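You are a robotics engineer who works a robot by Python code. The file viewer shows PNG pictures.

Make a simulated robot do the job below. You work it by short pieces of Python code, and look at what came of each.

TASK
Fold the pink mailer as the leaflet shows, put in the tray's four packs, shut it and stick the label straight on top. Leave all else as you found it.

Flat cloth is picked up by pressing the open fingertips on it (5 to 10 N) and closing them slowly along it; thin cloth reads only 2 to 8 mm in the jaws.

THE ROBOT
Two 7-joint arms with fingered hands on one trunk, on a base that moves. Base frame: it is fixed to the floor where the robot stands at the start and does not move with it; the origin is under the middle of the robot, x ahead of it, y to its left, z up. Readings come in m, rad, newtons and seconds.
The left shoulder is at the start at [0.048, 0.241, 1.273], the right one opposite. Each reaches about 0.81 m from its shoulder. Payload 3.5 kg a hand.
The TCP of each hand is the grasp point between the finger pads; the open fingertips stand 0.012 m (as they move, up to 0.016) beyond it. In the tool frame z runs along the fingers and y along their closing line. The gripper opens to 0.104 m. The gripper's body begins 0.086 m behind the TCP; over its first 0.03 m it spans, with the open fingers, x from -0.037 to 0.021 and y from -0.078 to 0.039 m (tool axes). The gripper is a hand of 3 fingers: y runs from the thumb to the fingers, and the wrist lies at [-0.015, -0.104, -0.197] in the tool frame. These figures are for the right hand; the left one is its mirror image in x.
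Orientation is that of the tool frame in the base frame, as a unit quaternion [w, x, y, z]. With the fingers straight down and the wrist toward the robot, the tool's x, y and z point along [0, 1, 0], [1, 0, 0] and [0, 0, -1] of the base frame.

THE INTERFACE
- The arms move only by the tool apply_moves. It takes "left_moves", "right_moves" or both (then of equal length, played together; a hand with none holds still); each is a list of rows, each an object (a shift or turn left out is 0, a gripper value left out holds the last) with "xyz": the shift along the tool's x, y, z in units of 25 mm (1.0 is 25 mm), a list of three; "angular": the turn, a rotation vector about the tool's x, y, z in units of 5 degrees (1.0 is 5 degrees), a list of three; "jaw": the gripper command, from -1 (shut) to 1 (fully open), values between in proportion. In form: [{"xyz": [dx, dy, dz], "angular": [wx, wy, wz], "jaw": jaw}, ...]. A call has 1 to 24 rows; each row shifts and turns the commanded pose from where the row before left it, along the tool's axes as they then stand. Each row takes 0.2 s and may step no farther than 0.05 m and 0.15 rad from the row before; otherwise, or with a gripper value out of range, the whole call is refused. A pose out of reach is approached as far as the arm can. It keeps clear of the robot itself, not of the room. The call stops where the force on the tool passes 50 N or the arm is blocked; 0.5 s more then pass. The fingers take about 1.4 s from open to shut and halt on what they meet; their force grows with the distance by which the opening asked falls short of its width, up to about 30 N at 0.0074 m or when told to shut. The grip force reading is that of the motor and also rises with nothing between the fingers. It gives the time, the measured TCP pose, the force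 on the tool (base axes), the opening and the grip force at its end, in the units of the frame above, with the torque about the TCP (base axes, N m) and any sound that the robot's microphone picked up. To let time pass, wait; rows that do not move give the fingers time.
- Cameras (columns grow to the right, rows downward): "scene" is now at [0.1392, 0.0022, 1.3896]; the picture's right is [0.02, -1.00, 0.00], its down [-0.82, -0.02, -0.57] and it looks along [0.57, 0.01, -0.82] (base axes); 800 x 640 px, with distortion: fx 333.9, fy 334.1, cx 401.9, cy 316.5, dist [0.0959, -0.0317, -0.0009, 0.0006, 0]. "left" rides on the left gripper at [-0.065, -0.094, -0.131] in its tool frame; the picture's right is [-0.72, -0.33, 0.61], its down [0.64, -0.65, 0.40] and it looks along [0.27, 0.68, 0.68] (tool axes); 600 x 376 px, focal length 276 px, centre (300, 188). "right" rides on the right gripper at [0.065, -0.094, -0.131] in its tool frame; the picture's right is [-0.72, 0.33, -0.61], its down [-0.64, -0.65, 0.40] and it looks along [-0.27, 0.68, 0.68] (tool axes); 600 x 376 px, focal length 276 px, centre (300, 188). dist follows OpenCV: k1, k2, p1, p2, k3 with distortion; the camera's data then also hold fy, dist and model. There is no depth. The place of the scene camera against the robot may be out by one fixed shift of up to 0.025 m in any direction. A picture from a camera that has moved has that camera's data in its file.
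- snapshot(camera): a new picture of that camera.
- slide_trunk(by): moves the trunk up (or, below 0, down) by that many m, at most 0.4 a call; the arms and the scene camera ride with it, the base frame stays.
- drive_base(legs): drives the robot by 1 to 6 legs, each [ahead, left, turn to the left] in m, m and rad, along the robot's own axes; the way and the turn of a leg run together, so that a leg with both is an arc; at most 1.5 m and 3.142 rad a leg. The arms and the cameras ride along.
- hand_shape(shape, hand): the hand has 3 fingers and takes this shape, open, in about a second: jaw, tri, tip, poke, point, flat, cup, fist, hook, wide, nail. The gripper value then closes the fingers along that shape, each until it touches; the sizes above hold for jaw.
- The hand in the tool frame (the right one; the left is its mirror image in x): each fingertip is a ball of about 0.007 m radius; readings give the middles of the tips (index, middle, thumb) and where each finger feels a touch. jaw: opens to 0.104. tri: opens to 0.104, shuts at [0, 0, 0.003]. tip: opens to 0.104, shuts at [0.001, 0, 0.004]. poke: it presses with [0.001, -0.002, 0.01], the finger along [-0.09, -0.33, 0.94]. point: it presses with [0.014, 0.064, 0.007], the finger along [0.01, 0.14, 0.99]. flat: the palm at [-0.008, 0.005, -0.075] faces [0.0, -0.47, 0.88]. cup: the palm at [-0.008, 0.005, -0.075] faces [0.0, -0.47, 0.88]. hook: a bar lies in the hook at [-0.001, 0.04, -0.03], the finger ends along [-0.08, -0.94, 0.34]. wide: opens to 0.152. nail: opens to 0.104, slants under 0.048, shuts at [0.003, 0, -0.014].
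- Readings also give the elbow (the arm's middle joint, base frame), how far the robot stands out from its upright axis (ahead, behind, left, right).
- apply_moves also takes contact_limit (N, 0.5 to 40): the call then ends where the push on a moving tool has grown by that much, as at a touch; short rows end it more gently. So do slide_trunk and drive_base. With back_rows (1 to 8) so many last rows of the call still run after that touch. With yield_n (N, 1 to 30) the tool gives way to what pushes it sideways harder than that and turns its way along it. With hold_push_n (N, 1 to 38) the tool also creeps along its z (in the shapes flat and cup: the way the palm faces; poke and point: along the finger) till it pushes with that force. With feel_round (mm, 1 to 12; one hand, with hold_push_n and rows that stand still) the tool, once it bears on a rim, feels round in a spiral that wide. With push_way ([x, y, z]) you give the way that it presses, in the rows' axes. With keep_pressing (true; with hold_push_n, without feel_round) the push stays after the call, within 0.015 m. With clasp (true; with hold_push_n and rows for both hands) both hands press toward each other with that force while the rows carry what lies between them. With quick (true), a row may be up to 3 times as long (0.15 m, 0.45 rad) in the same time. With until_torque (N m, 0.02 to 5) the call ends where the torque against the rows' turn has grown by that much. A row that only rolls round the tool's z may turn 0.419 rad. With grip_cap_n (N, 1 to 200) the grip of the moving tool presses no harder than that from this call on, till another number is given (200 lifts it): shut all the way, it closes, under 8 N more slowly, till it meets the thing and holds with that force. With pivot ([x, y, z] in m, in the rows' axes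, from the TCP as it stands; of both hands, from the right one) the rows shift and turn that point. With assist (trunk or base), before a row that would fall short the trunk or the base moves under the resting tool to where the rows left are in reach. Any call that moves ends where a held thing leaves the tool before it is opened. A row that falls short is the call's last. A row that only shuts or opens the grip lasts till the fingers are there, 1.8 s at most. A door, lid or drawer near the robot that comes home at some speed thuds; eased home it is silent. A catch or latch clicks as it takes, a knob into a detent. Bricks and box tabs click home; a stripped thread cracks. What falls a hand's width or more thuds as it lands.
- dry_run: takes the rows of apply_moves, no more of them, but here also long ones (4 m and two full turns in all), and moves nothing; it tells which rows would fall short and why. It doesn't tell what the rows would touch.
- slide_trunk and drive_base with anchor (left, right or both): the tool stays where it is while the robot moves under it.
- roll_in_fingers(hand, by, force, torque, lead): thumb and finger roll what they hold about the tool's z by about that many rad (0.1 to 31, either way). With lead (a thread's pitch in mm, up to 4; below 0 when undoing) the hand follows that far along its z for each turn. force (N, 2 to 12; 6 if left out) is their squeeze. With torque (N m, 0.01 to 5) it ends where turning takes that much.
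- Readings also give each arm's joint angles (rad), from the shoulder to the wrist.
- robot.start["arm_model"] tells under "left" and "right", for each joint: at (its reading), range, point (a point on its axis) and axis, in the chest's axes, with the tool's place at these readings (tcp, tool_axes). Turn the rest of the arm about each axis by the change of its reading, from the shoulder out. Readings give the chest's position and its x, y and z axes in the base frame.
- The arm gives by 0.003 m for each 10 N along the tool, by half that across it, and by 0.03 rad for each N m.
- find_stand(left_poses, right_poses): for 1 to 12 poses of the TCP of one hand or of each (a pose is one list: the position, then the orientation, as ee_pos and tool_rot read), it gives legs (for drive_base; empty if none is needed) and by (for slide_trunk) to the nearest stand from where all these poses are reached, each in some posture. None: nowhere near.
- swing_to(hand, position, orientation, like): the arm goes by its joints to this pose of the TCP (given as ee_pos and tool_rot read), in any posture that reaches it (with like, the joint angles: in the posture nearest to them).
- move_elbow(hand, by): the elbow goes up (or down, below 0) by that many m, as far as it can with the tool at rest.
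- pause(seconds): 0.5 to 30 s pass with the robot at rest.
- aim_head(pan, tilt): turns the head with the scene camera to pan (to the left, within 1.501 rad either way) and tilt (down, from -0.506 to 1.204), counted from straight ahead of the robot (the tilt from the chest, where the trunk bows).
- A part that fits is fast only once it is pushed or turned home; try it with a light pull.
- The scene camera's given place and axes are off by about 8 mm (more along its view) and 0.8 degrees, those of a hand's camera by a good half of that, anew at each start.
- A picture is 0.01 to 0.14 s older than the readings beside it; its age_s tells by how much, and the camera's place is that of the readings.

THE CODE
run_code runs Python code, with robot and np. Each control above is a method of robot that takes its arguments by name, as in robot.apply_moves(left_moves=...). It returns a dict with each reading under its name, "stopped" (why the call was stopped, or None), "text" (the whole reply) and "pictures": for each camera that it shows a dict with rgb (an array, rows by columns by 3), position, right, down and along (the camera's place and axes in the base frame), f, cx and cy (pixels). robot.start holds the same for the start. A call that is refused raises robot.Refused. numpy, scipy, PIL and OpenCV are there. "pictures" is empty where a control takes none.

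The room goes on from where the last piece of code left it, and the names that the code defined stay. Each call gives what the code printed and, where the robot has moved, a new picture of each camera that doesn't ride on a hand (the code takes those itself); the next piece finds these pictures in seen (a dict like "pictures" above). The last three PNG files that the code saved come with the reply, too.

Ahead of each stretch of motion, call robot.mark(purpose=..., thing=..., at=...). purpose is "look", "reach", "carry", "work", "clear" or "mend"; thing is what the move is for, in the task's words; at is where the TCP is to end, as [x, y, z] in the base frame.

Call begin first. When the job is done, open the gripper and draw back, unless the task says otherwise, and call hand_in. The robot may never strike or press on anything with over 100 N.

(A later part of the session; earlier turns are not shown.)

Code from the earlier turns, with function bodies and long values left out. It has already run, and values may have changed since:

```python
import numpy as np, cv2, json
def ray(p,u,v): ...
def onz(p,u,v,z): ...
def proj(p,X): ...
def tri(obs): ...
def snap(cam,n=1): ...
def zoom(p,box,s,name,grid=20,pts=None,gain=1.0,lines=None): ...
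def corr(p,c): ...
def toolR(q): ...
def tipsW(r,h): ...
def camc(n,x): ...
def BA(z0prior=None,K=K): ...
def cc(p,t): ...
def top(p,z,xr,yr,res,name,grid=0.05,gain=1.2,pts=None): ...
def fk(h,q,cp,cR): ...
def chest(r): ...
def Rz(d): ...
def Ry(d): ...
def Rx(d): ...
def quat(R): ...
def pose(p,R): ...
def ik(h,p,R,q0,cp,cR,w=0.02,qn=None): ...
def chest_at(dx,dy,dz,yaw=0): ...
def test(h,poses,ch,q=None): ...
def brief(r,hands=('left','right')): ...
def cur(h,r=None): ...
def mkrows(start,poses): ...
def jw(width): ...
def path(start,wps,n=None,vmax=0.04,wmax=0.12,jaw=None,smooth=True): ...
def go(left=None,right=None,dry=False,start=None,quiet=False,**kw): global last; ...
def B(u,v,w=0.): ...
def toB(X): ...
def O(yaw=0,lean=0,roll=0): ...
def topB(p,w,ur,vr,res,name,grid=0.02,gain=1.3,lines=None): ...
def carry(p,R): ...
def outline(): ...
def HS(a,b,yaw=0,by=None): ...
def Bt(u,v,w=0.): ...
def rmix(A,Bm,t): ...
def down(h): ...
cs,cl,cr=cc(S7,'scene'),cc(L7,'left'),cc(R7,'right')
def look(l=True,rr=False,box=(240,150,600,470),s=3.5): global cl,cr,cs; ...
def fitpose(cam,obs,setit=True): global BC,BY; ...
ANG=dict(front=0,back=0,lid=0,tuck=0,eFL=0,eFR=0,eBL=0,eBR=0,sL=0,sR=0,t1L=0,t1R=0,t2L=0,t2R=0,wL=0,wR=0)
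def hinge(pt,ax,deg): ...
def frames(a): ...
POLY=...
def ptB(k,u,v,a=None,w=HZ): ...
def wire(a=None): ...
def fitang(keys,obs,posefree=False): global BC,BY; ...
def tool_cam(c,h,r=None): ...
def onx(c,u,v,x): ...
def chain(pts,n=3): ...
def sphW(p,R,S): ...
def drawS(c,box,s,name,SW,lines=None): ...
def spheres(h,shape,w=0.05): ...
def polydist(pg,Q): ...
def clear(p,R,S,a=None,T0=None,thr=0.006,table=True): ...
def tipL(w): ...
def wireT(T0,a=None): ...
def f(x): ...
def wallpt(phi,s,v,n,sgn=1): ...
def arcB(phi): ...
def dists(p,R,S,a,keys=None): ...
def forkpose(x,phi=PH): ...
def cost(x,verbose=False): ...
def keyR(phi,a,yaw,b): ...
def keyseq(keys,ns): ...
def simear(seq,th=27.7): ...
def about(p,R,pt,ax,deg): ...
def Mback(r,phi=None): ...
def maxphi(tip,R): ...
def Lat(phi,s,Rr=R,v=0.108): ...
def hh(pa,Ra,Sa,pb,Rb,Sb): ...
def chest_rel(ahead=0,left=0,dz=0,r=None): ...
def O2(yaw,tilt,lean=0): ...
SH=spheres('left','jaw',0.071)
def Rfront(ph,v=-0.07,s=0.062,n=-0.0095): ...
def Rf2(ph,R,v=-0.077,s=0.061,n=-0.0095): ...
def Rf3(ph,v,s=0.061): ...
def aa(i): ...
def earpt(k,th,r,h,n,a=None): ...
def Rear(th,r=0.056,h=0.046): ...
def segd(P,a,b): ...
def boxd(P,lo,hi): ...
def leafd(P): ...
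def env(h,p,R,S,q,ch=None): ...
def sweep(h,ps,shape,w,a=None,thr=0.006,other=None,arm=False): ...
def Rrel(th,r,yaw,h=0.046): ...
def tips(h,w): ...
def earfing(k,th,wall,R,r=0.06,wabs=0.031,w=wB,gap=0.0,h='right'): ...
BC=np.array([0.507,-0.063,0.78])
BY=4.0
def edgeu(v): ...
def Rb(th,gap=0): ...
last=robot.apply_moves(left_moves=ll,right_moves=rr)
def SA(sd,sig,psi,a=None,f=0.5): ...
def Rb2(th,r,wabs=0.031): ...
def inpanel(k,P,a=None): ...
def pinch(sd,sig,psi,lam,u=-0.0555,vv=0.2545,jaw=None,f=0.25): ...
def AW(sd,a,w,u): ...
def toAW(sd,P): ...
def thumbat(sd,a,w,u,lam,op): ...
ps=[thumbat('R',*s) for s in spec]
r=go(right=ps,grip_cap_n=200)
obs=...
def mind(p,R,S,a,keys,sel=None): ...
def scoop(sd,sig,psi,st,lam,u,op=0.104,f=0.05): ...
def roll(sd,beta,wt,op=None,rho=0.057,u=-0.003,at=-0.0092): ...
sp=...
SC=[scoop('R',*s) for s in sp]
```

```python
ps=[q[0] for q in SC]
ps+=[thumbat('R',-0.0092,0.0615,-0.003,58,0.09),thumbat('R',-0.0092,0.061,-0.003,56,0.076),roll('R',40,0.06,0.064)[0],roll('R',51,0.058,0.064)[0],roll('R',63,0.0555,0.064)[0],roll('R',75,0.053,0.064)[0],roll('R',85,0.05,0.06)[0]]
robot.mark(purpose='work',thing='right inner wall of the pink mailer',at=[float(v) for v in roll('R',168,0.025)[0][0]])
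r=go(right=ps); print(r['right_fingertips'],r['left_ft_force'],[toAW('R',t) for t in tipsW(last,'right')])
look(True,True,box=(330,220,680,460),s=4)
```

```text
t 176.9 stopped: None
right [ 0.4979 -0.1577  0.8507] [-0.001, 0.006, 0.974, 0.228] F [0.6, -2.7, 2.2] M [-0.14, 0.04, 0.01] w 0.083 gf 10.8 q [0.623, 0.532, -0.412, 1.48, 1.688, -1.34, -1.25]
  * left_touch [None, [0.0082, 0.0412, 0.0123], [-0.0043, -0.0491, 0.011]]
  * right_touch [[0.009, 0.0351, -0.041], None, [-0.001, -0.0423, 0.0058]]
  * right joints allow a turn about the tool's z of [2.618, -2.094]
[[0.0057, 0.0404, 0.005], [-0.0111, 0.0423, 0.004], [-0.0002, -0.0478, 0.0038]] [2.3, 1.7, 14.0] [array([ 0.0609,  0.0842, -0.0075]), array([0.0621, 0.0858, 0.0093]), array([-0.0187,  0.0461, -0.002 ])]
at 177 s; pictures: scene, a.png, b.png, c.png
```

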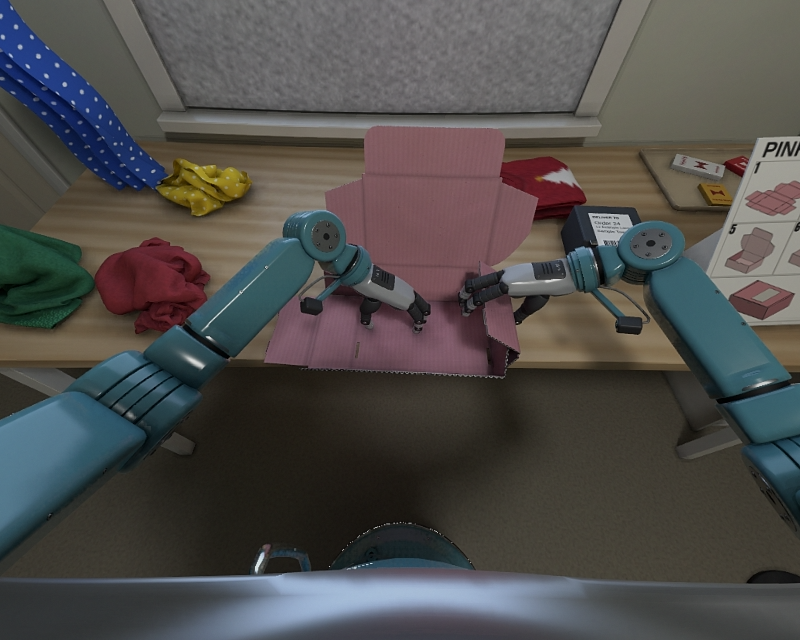

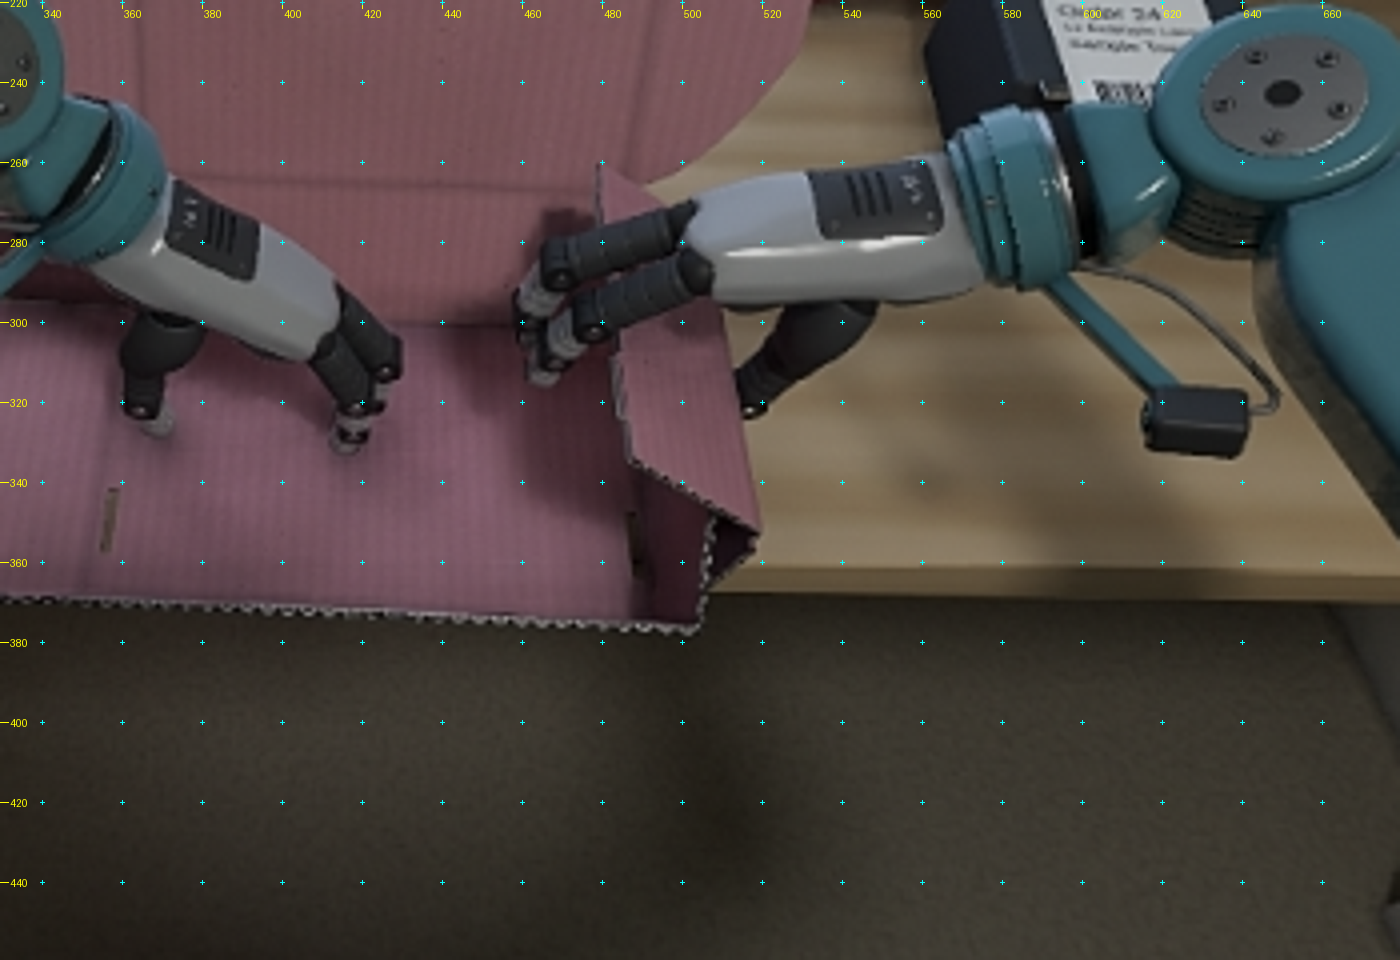

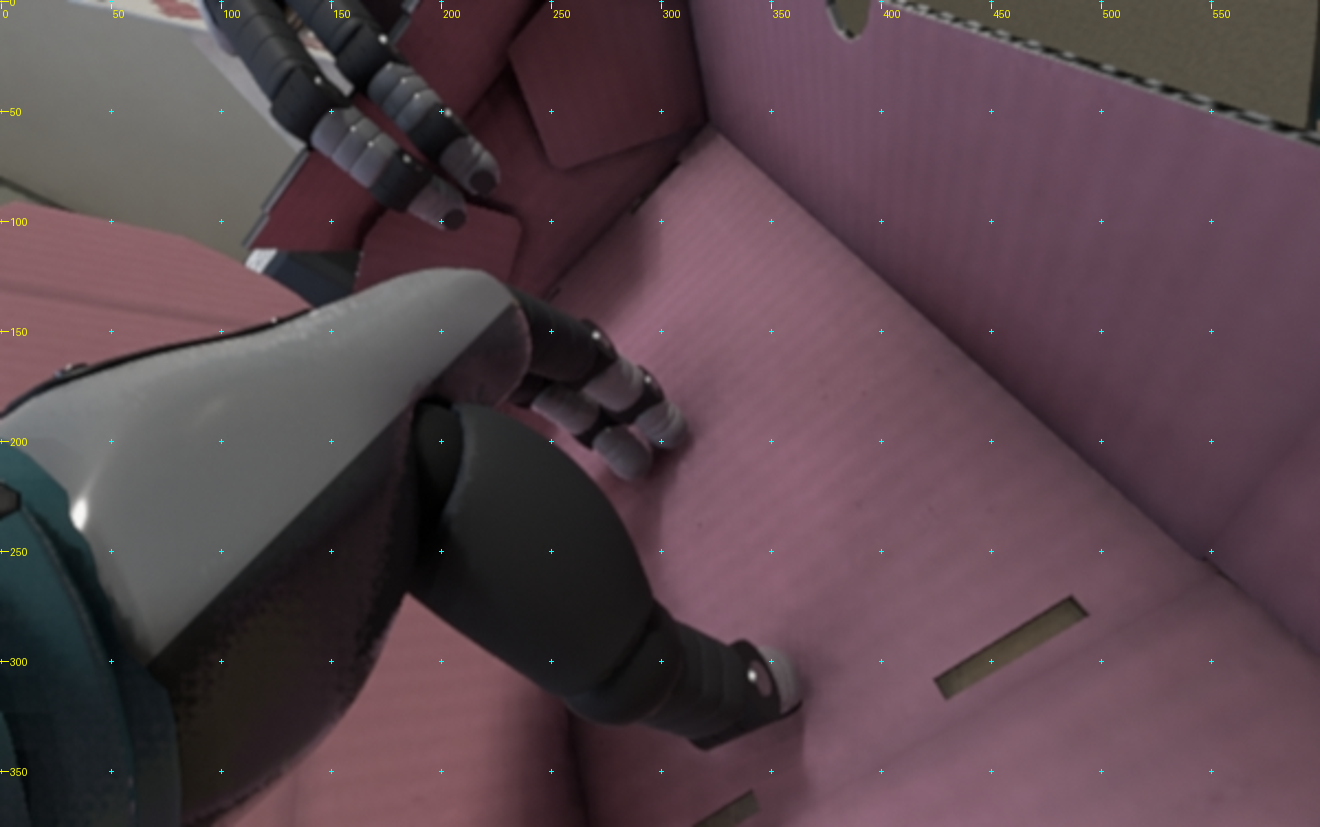

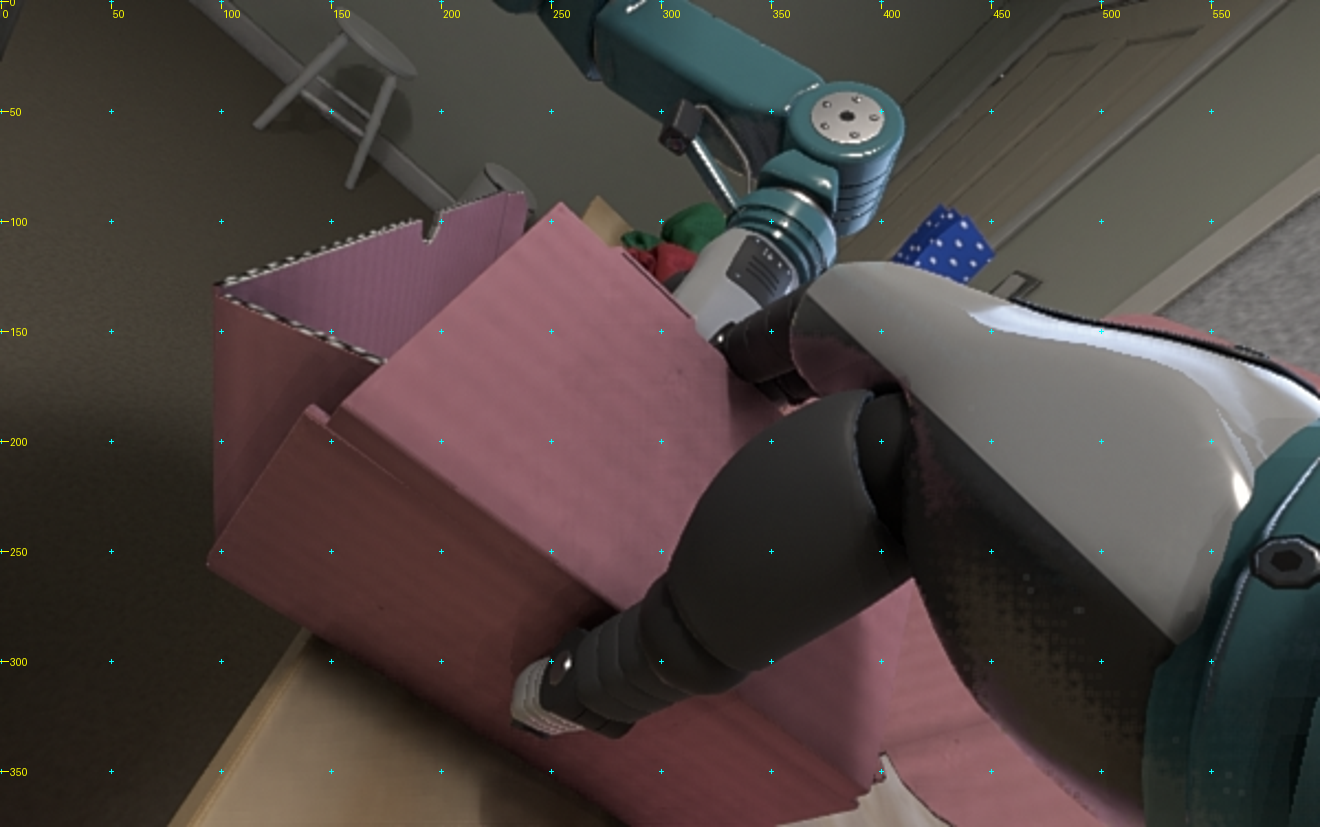

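```python
ANG.update(sR=76,t1R=5,t2R=55)
obs=[(cs,'floor',-0.042,0.1167,(356.7,349.5)),(cl,'floor',-0.042,0.1167,(460,294)),(cl,'floor',-0.042,-0.1167,(298,85)),
(cs,'t2R',0.0737,-0.273,(478.7,260.5)),(cs,'t2R',-0.0742,-0.273,(487,334.3)),(cl,'t2R',0.0737,-0.273,(110.5,112)),(cr,'t2R',-0.0742,-0.273,(254.5,91.5)),(cr,'t2R',-0.077,-0.2025,(155,183)),(cs,'t2R',-0.077,-0.2025,(519.5,352)),(cr,'sR',-0.08,-0.1955,(141,183.5))]
fitang(['sR','t2R'],obs,posefree=True)
zoom(cr,(0,0,600,376),2.2,'c.png',lines=wire(),grid=50)
print(toAW('R',B(*ptB('t2R',0,-0.273))),toAW('R',B(*ptB('t2R',0,-0.2025))),[toAW('R',t) for t in tipsW(last,'right')])
pc=roll('R',85,0.05,0.06)[0]; print(pc[0],cur('right')[0])
spec=[(-0.024,0.046,29,0.104),(-0.026,0.048,35,0.104),(-0.021,0.054,43,0.104),(-0.015,0.059,51,0.104),(-0.0105,0.062,58,0.104),(-0.0092,0.063,62,0.104)]
ps=[thumbat('R',a,w,-0.003,l,o) for a,w,l,o in spec]
sweep('right',ps,'jaw',0.104,a=lambda i:SA('R',[72,70,76,83,88,90][i],54,f=0.05),thr=0.015)
# closing in place with the thumb kept on the wall
for o in (0.104,0.09,0.075,0.064):
    q=thumbat('R',-0.0092,0.062,-0.003,57,o); print(o,clear(q[0],q[1],spheres('right','jaw',o),SA('R',90,52,f=0.05),thr=0.02),inpanel('t2R',q[0]+q[1]@tips('right',o)[0],SA('R',90,52,f=0.05)))
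```

```text
{'sR': np.float64(76.3), 't2R': np.float64(62.5)} (array([ 0.4991, -0.0583,  0.78  ]), np.float64(-0.7040655988956461)) res [ 1.6  0.   0.4  0.6  1.2 -2.7  0.8  0.1  0.4  1.5 -1.8 -1.7 -2.3  1.9  1.1 -2.2  0.4  1.9  1.5  2.6]
[0.0386 0.121  0.    ] [-0.0183  0.0793  0.    ] [array([ 0.062 ,  0.0842, -0.0057]), array([0.0633, 0.0858, 0.0111]), array([-0.0176,  0.0461,  0.0001])]
[ 0.4949 -0.1578  0.8497] [ 0.4979 -0.1577  0.8507]
0 [-0.003 -0.096  0.078] eFR:t0_[14] sR:t3_[-5] t1R:t3_[-6] t2R:t4_[-4]  
1 [-0.003 -0.102  0.085] sR:t2_[-3] t1R:t3_[-5] t2R:t3_[-3]  
2 [-0.003 -0.102  0.097] sR:t0_[-1] t1R:t2_[-0] t2R:t3_[2]  
3 [-0.003 -0.103  0.108] sR:t0_[-1] t1R:t1_[4] t2R:t2_[7]  
4 [-0.003 -0.104  0.114] sR:t0_[-1] t1R:t1_[5] t2R:t2_[10]  
5 [-0.003 -0.107  0.117] sR:t0_[0] t1R:t1_[6] t2R:t1+[12]  
0.104 eFR:t0_[16] eBR:t0_[20] sR:t0_[0] t1R:t1_[6] t2R:t2_[12] [-0.0087 -0.2958 -0.0263]
0.09 eFR:t0_[16] eBR:t0_[20] sR:t0_[0] t1R:t1_[7] t2R:t1+[13] [-0.0087 -0.2826 -0.0217]
0.075 eFR:t0_[16] eBR:t0_[20] sR:t0_[0] t1R:t0_[8] t2R:i0_[11] [-0.0087 -0.2684 -0.0169]
0.064 eFR:t0_[16] eBR:t0_[20] sR:t0_[0] t1R:t0_[8] t2R:i0_[7] [-0.0087 -0.258  -0.0133]
at 177 s; pictures: c.png
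```

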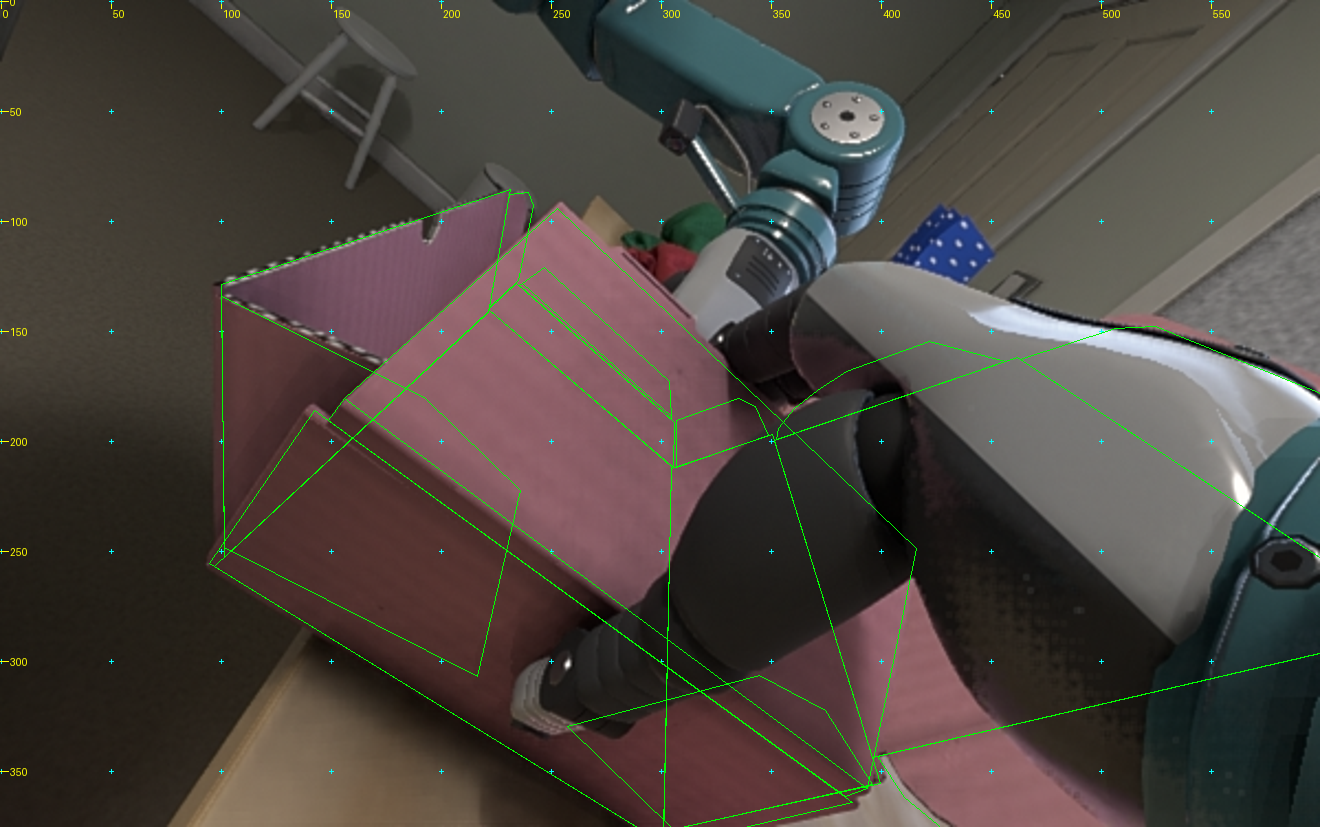

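```python
spec=[(-0.027,0.043,27,0.104),(-0.027,0.045,30,0.104),(-0.025,0.049,37,0.104),(-0.02,0.054,45,0.104),(-0.014,0.059,53,0.104),(-0.0095,0.062,60,0.104),(-0.008,0.063,63,0.104)]
ps=[thumbat('R',a,w,-0.003,l,o) for a,w,l,o in spec]
ps[0]=[cur('right')[0],cur('right')[1],1.0]
for oc,og in ((0.09,0.104),(0.076,0.098),(0.062,0.085),(0.062,0.072),(0.062,0.064),(0.062,0.062)):
    q=thumbat('R',-0.008,0.063,-0.003,62,og); q[2]=jw(oc); ps.append(q)
robot.mark(purpose='mend',thing='right inner wall of the pink mailer',at=[float(v) for v in ps[-1][0]])
r=go(right=ps); print(r['right_fingertips'],r['left_ft_force'],[toAW('R',t) for t in tipsW(last,'right')])
look(True,True,box=(330,220,680,460),s=4)
```

```text
t 181.4 stopped: None
right [ 0.4942 -0.1721  0.8779] [0.003, 0.004, 0.856, 0.517] F [0.9, -2.3, -0.8] M [-0.1, 0.03, 0.0] w 0.0691 gf 22.6 q [0.548, 0.377, -0.152, 1.08, 2.14, -1.592, -1.677]
  * left_touch [None, [0.0081, 0.0435, 0.0106], [-0.0033, -0.0483, 0.0098]]
  * right_touch [None, None, [-0.0001, -0.0473, 0.0077]]
  * right joints allow a turn about the tool's z of [1.222, -1.396]
[[0.0056, 0.0371, 0.0038], [-0.0105, 0.0372, 0.0047], [0.0005, -0.0502, 0.0006]] [-0.9, 1.4, 14.8] [array([ 0.0298,  0.129 , -0.0092]), array([0.0306, 0.1286, 0.0069]), array([-0.0137,  0.0532, -0.0039])]
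at 182 s; pictures: scene, a.png, b.png, c.png
```

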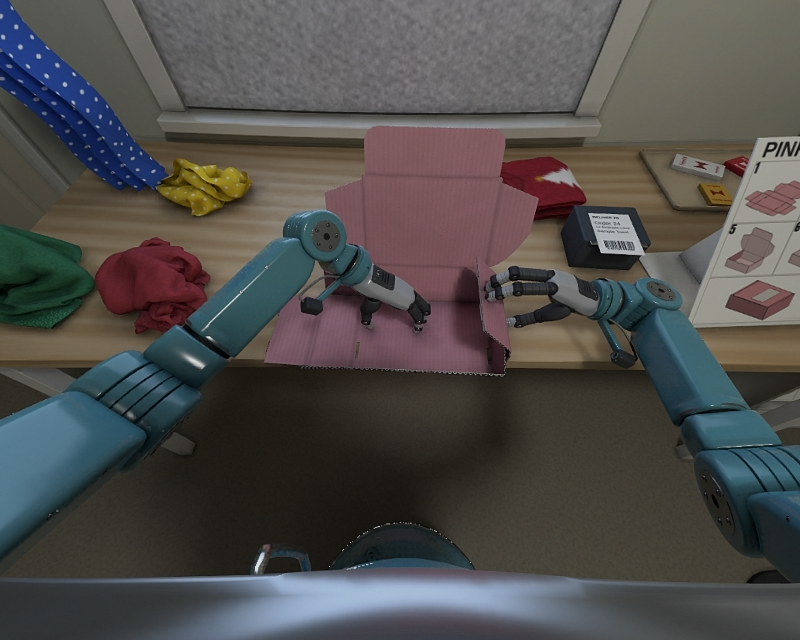

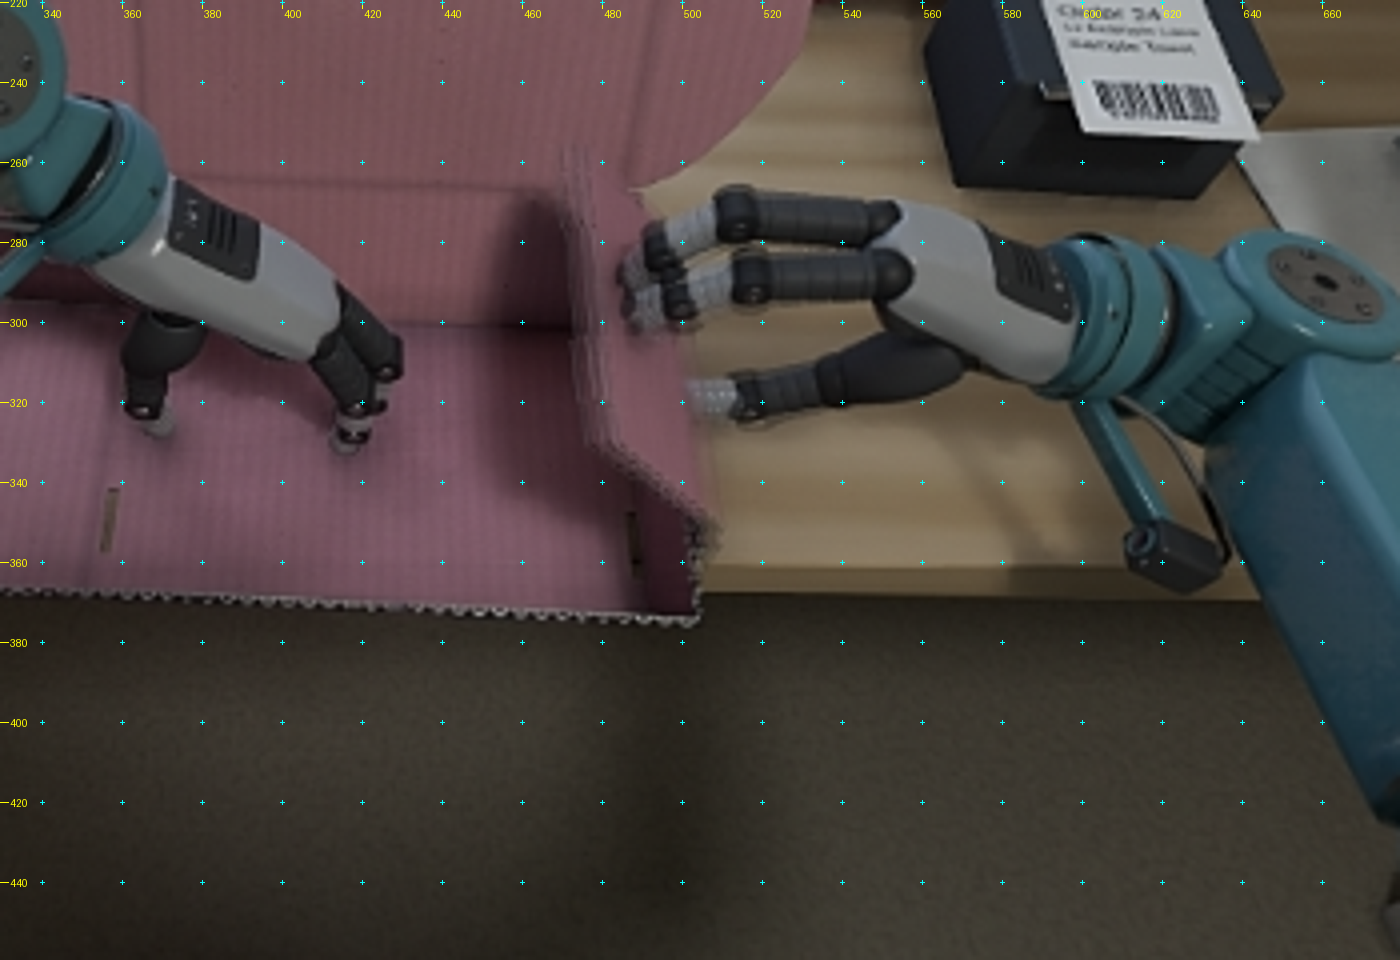

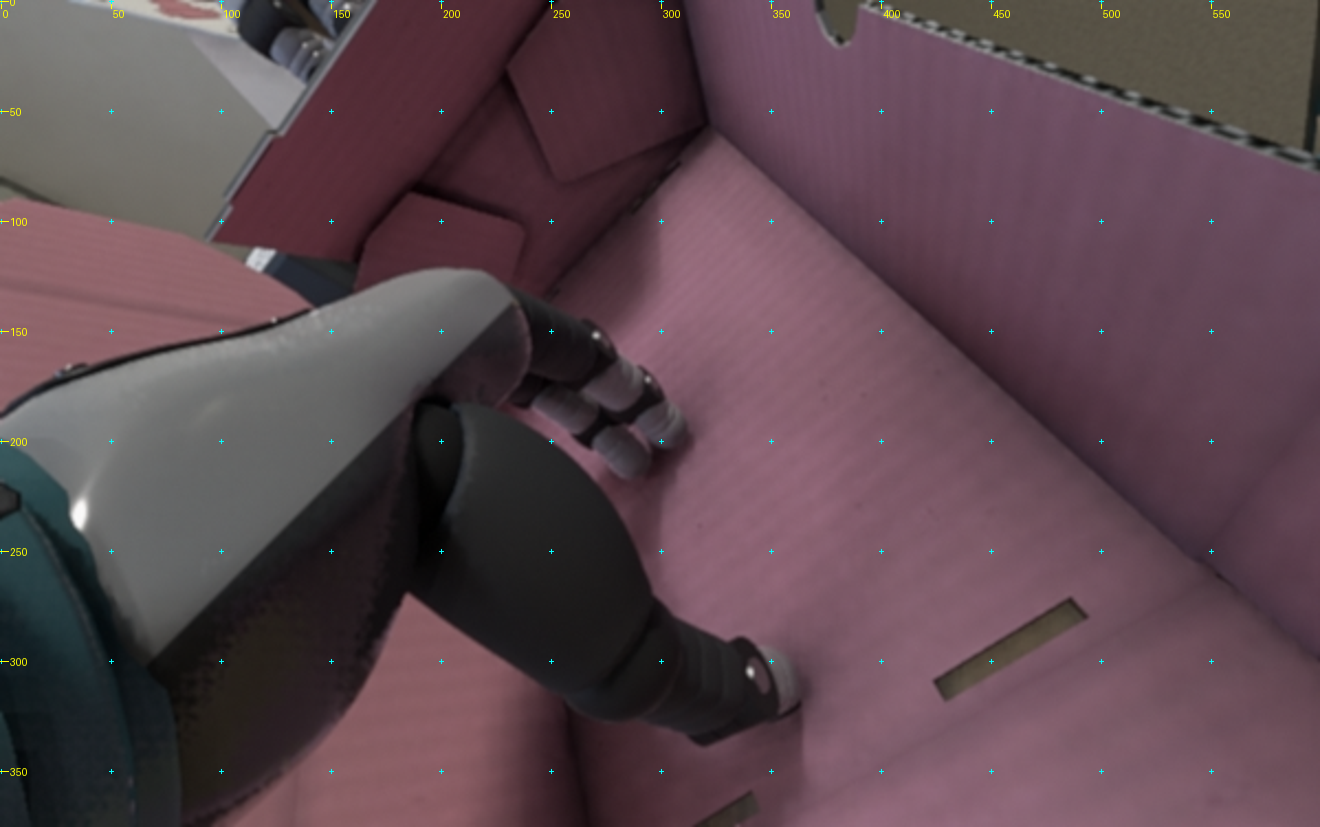

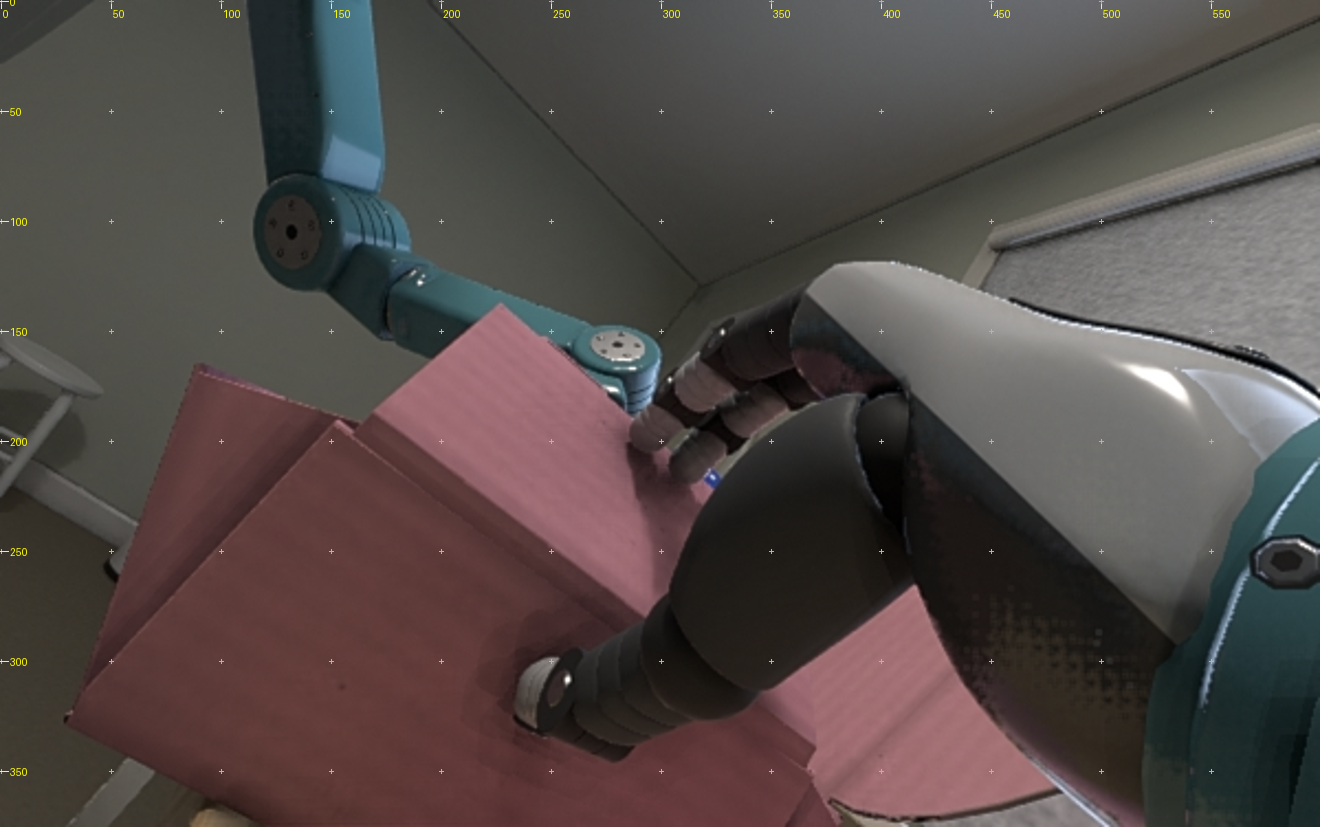

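```python
last=robot.pause(seconds=0.5); brief(last,['right'])
print(last['right_fingertips'],[toAW('R',t) for t in tipsW(last,'right')])
look(True,True,box=(330,220,680,460),s=4)
```

```text
t 182.9 stopped: None
right [ 0.4941 -0.1724  0.8777] [0.003, 0.004, 0.857, 0.516] F [0.0, -2.4, -1.3] M [-0.02, 0.02, -0.01] w 0.0631 gf 0.1 q [0.548, 0.379, -0.152, 1.08, 2.14, -1.592, -1.677]
  * left_mean force [-0.37, 1.64, 14.55]
  * left_touch [None, [0.0085, 0.0429, 0.012], [-0.0037, -0.0485, 0.0111]]
  * right_mean force [0.42, -1.2, -0.97]
  * right_touch [None, None, [-0.001, -0.0398, 0.0083]]
[[0.0058, 0.0374, 0.0036], [-0.0102, 0.0382, 0.004], [-0.0001, -0.0432, 0.0014]] [array([ 0.0295,  0.1291, -0.0095]), array([0.0303, 0.1296, 0.0065]), array([-0.0101,  0.0589, -0.0035])]
at 183 s; pictures: scene, a.png, b.png, c.png
```

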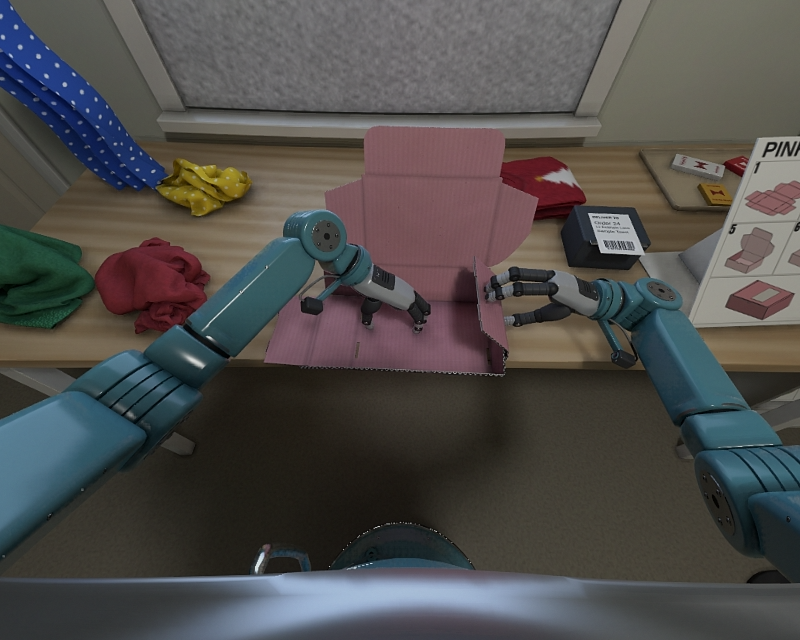

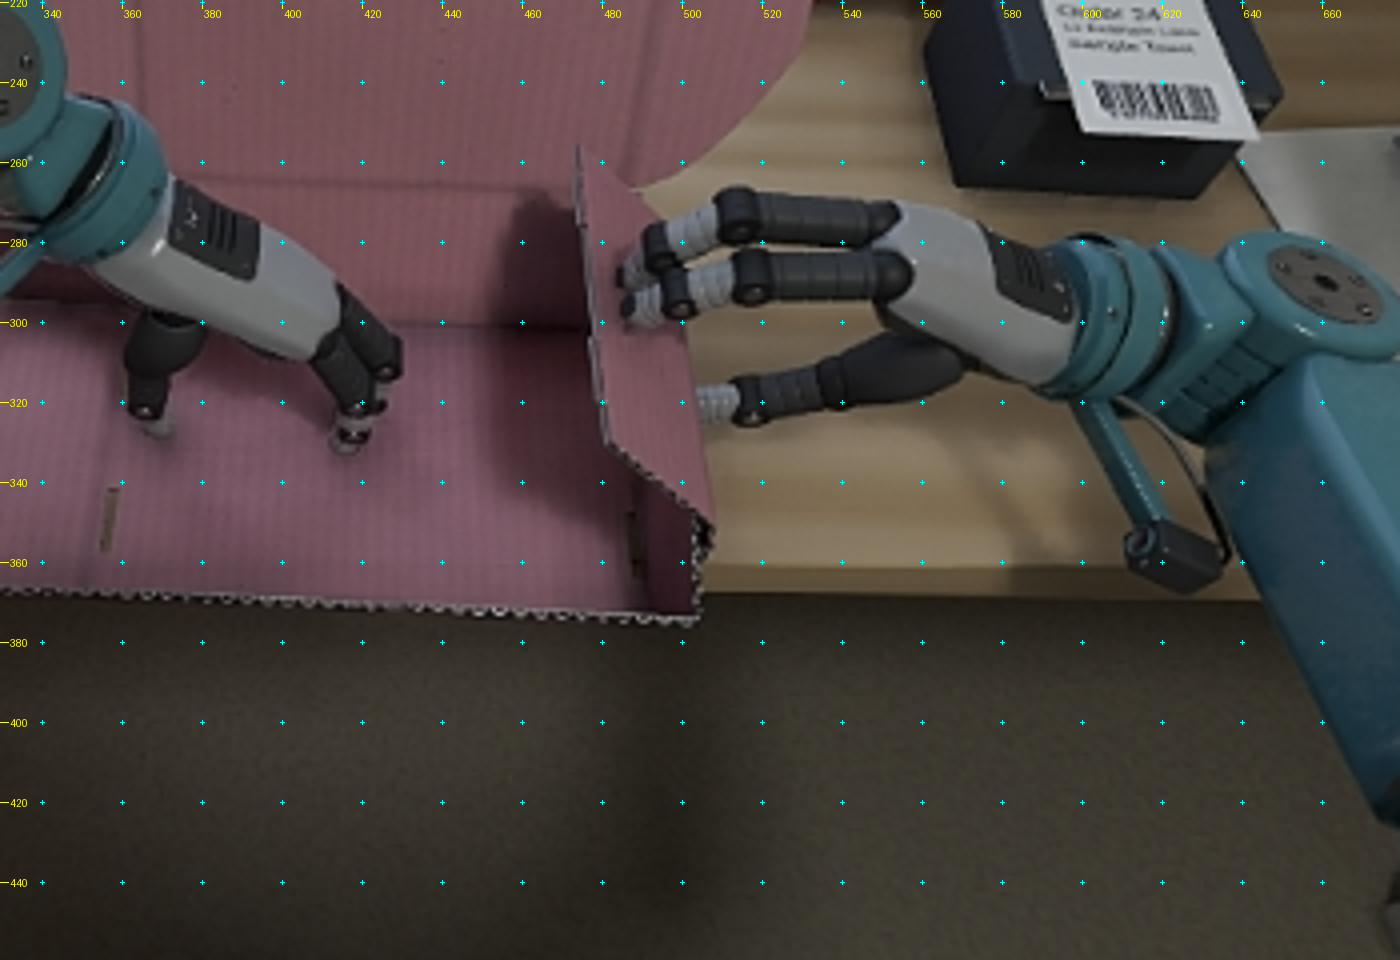

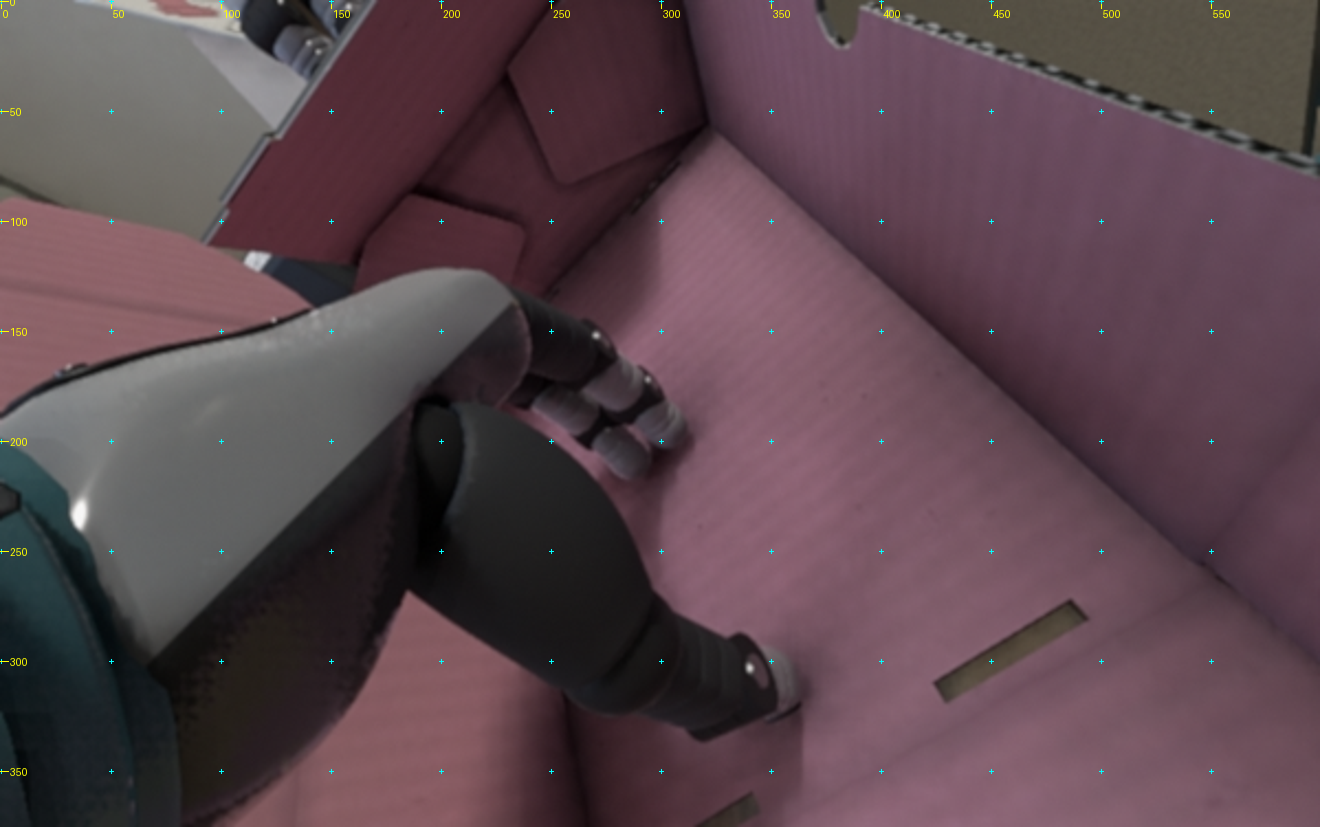

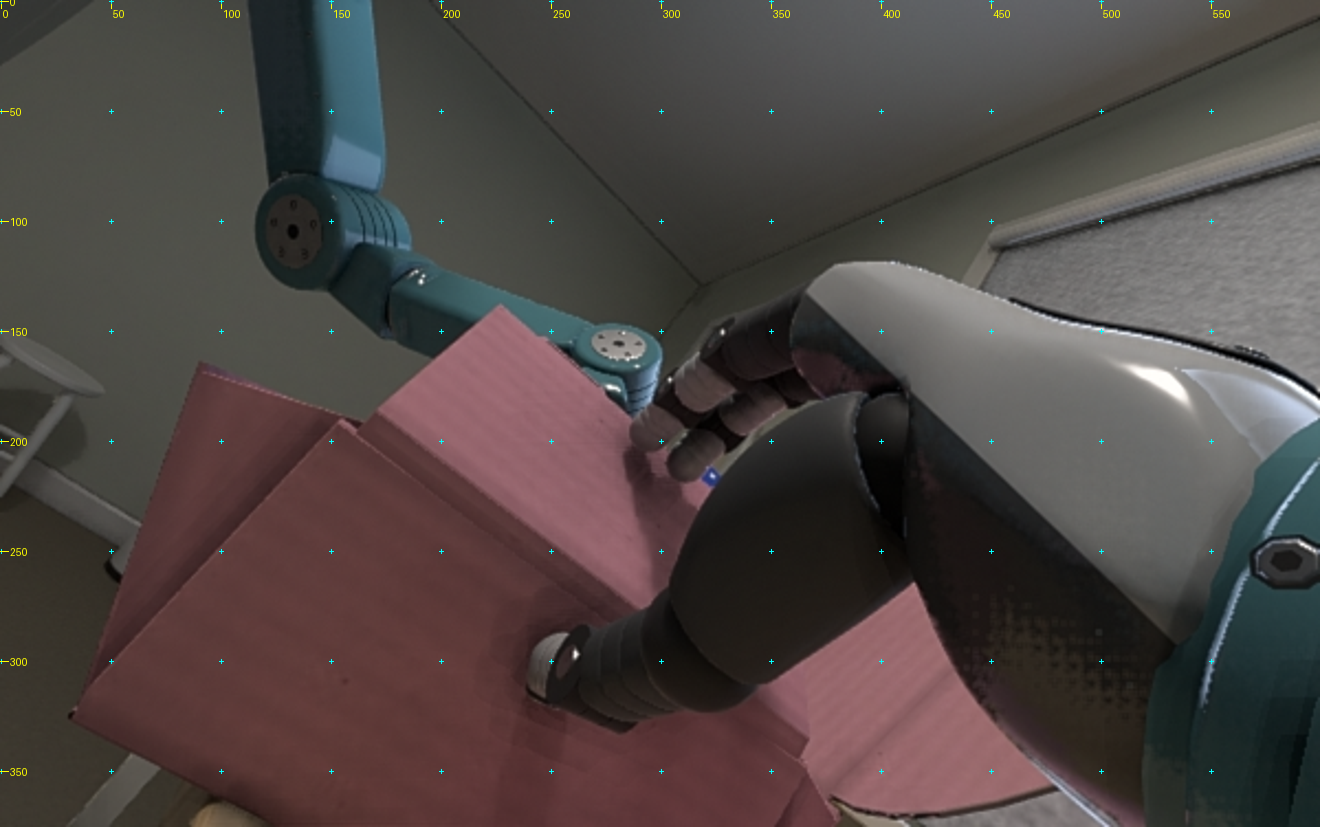

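```python
def rollm(sd,beta,wt,th,fi,rho=0.055,at=-0.0092,u=-0.003,lam=None,jaw=None):
    """hand pose that keeps the thumb tip (tool y = th) on the outer wall"""
    F=np.array([0.002+rho*np.sin(np.radians(beta)),0.079+rho*np.cos(np.radians(beta))]); d=F-[at,wt]
    lam=np.degrees(np.arctan2(d[1],d[0])) if lam is None else lam
    R=O(-90 if sd=='L' else 90,lam); return [AW(sd,at,wt,u)-R@np.array([0,th,0.002]),R,jaw]
def state(sd):
    h='left' if sd=='L' else 'right'; T=[toAW(sd,t) for t in tipsW(last,h)]; f=(T[0]+T[1])/2; d=f[:2]-[0.002,0.079]
    print('thumb',T[2],'fingers',np.round(f,4),'rho %.4f beta %.0f'%(np.linalg.norm(d),np.degrees(np.arctan2(d[0],d[1]))),'tool y',[t[1] for t in last[h+'_fingertips']],'F',last[h+'_ft_force'],'gf',last[h+'_finger_force'],last.get(h+'_touch'))
robot.mark(purpose='work',thing='right inner wall of the pink mailer',at=[float(v) for v in AW('R',0.003,0.026,-0.003)])
ps=[rollm('R',0,wt,-0.0425,0,lam=l) for l,wt in ((59,0.0585),(52,0.057),(45,0.055),(38,0.052),(32,0.049),(28,0.046))]
for q in ps[3:]: q[2]=jw(0.05)
r=go(right=ps,quiet=True); state('R')
look(True,True,box=(330,220,680,460),s=4)
```

```text
thumb [ 0.003   0.0666 -0.0021] fingers [0.056  0.0974 0.0014] rho 0.0571 beta 71 tool y [0.035, 0.035, -0.0263] F [-4.3, -8.7, 25.9] gf 11.2 [[0.01, 0.0366, 0.0115], [-0.0083, 0.0341, 0.0105], [0.0008, -0.0221, 0.0061]]
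at 185 s; pictures: scene, a.png, b.png, c.png
```

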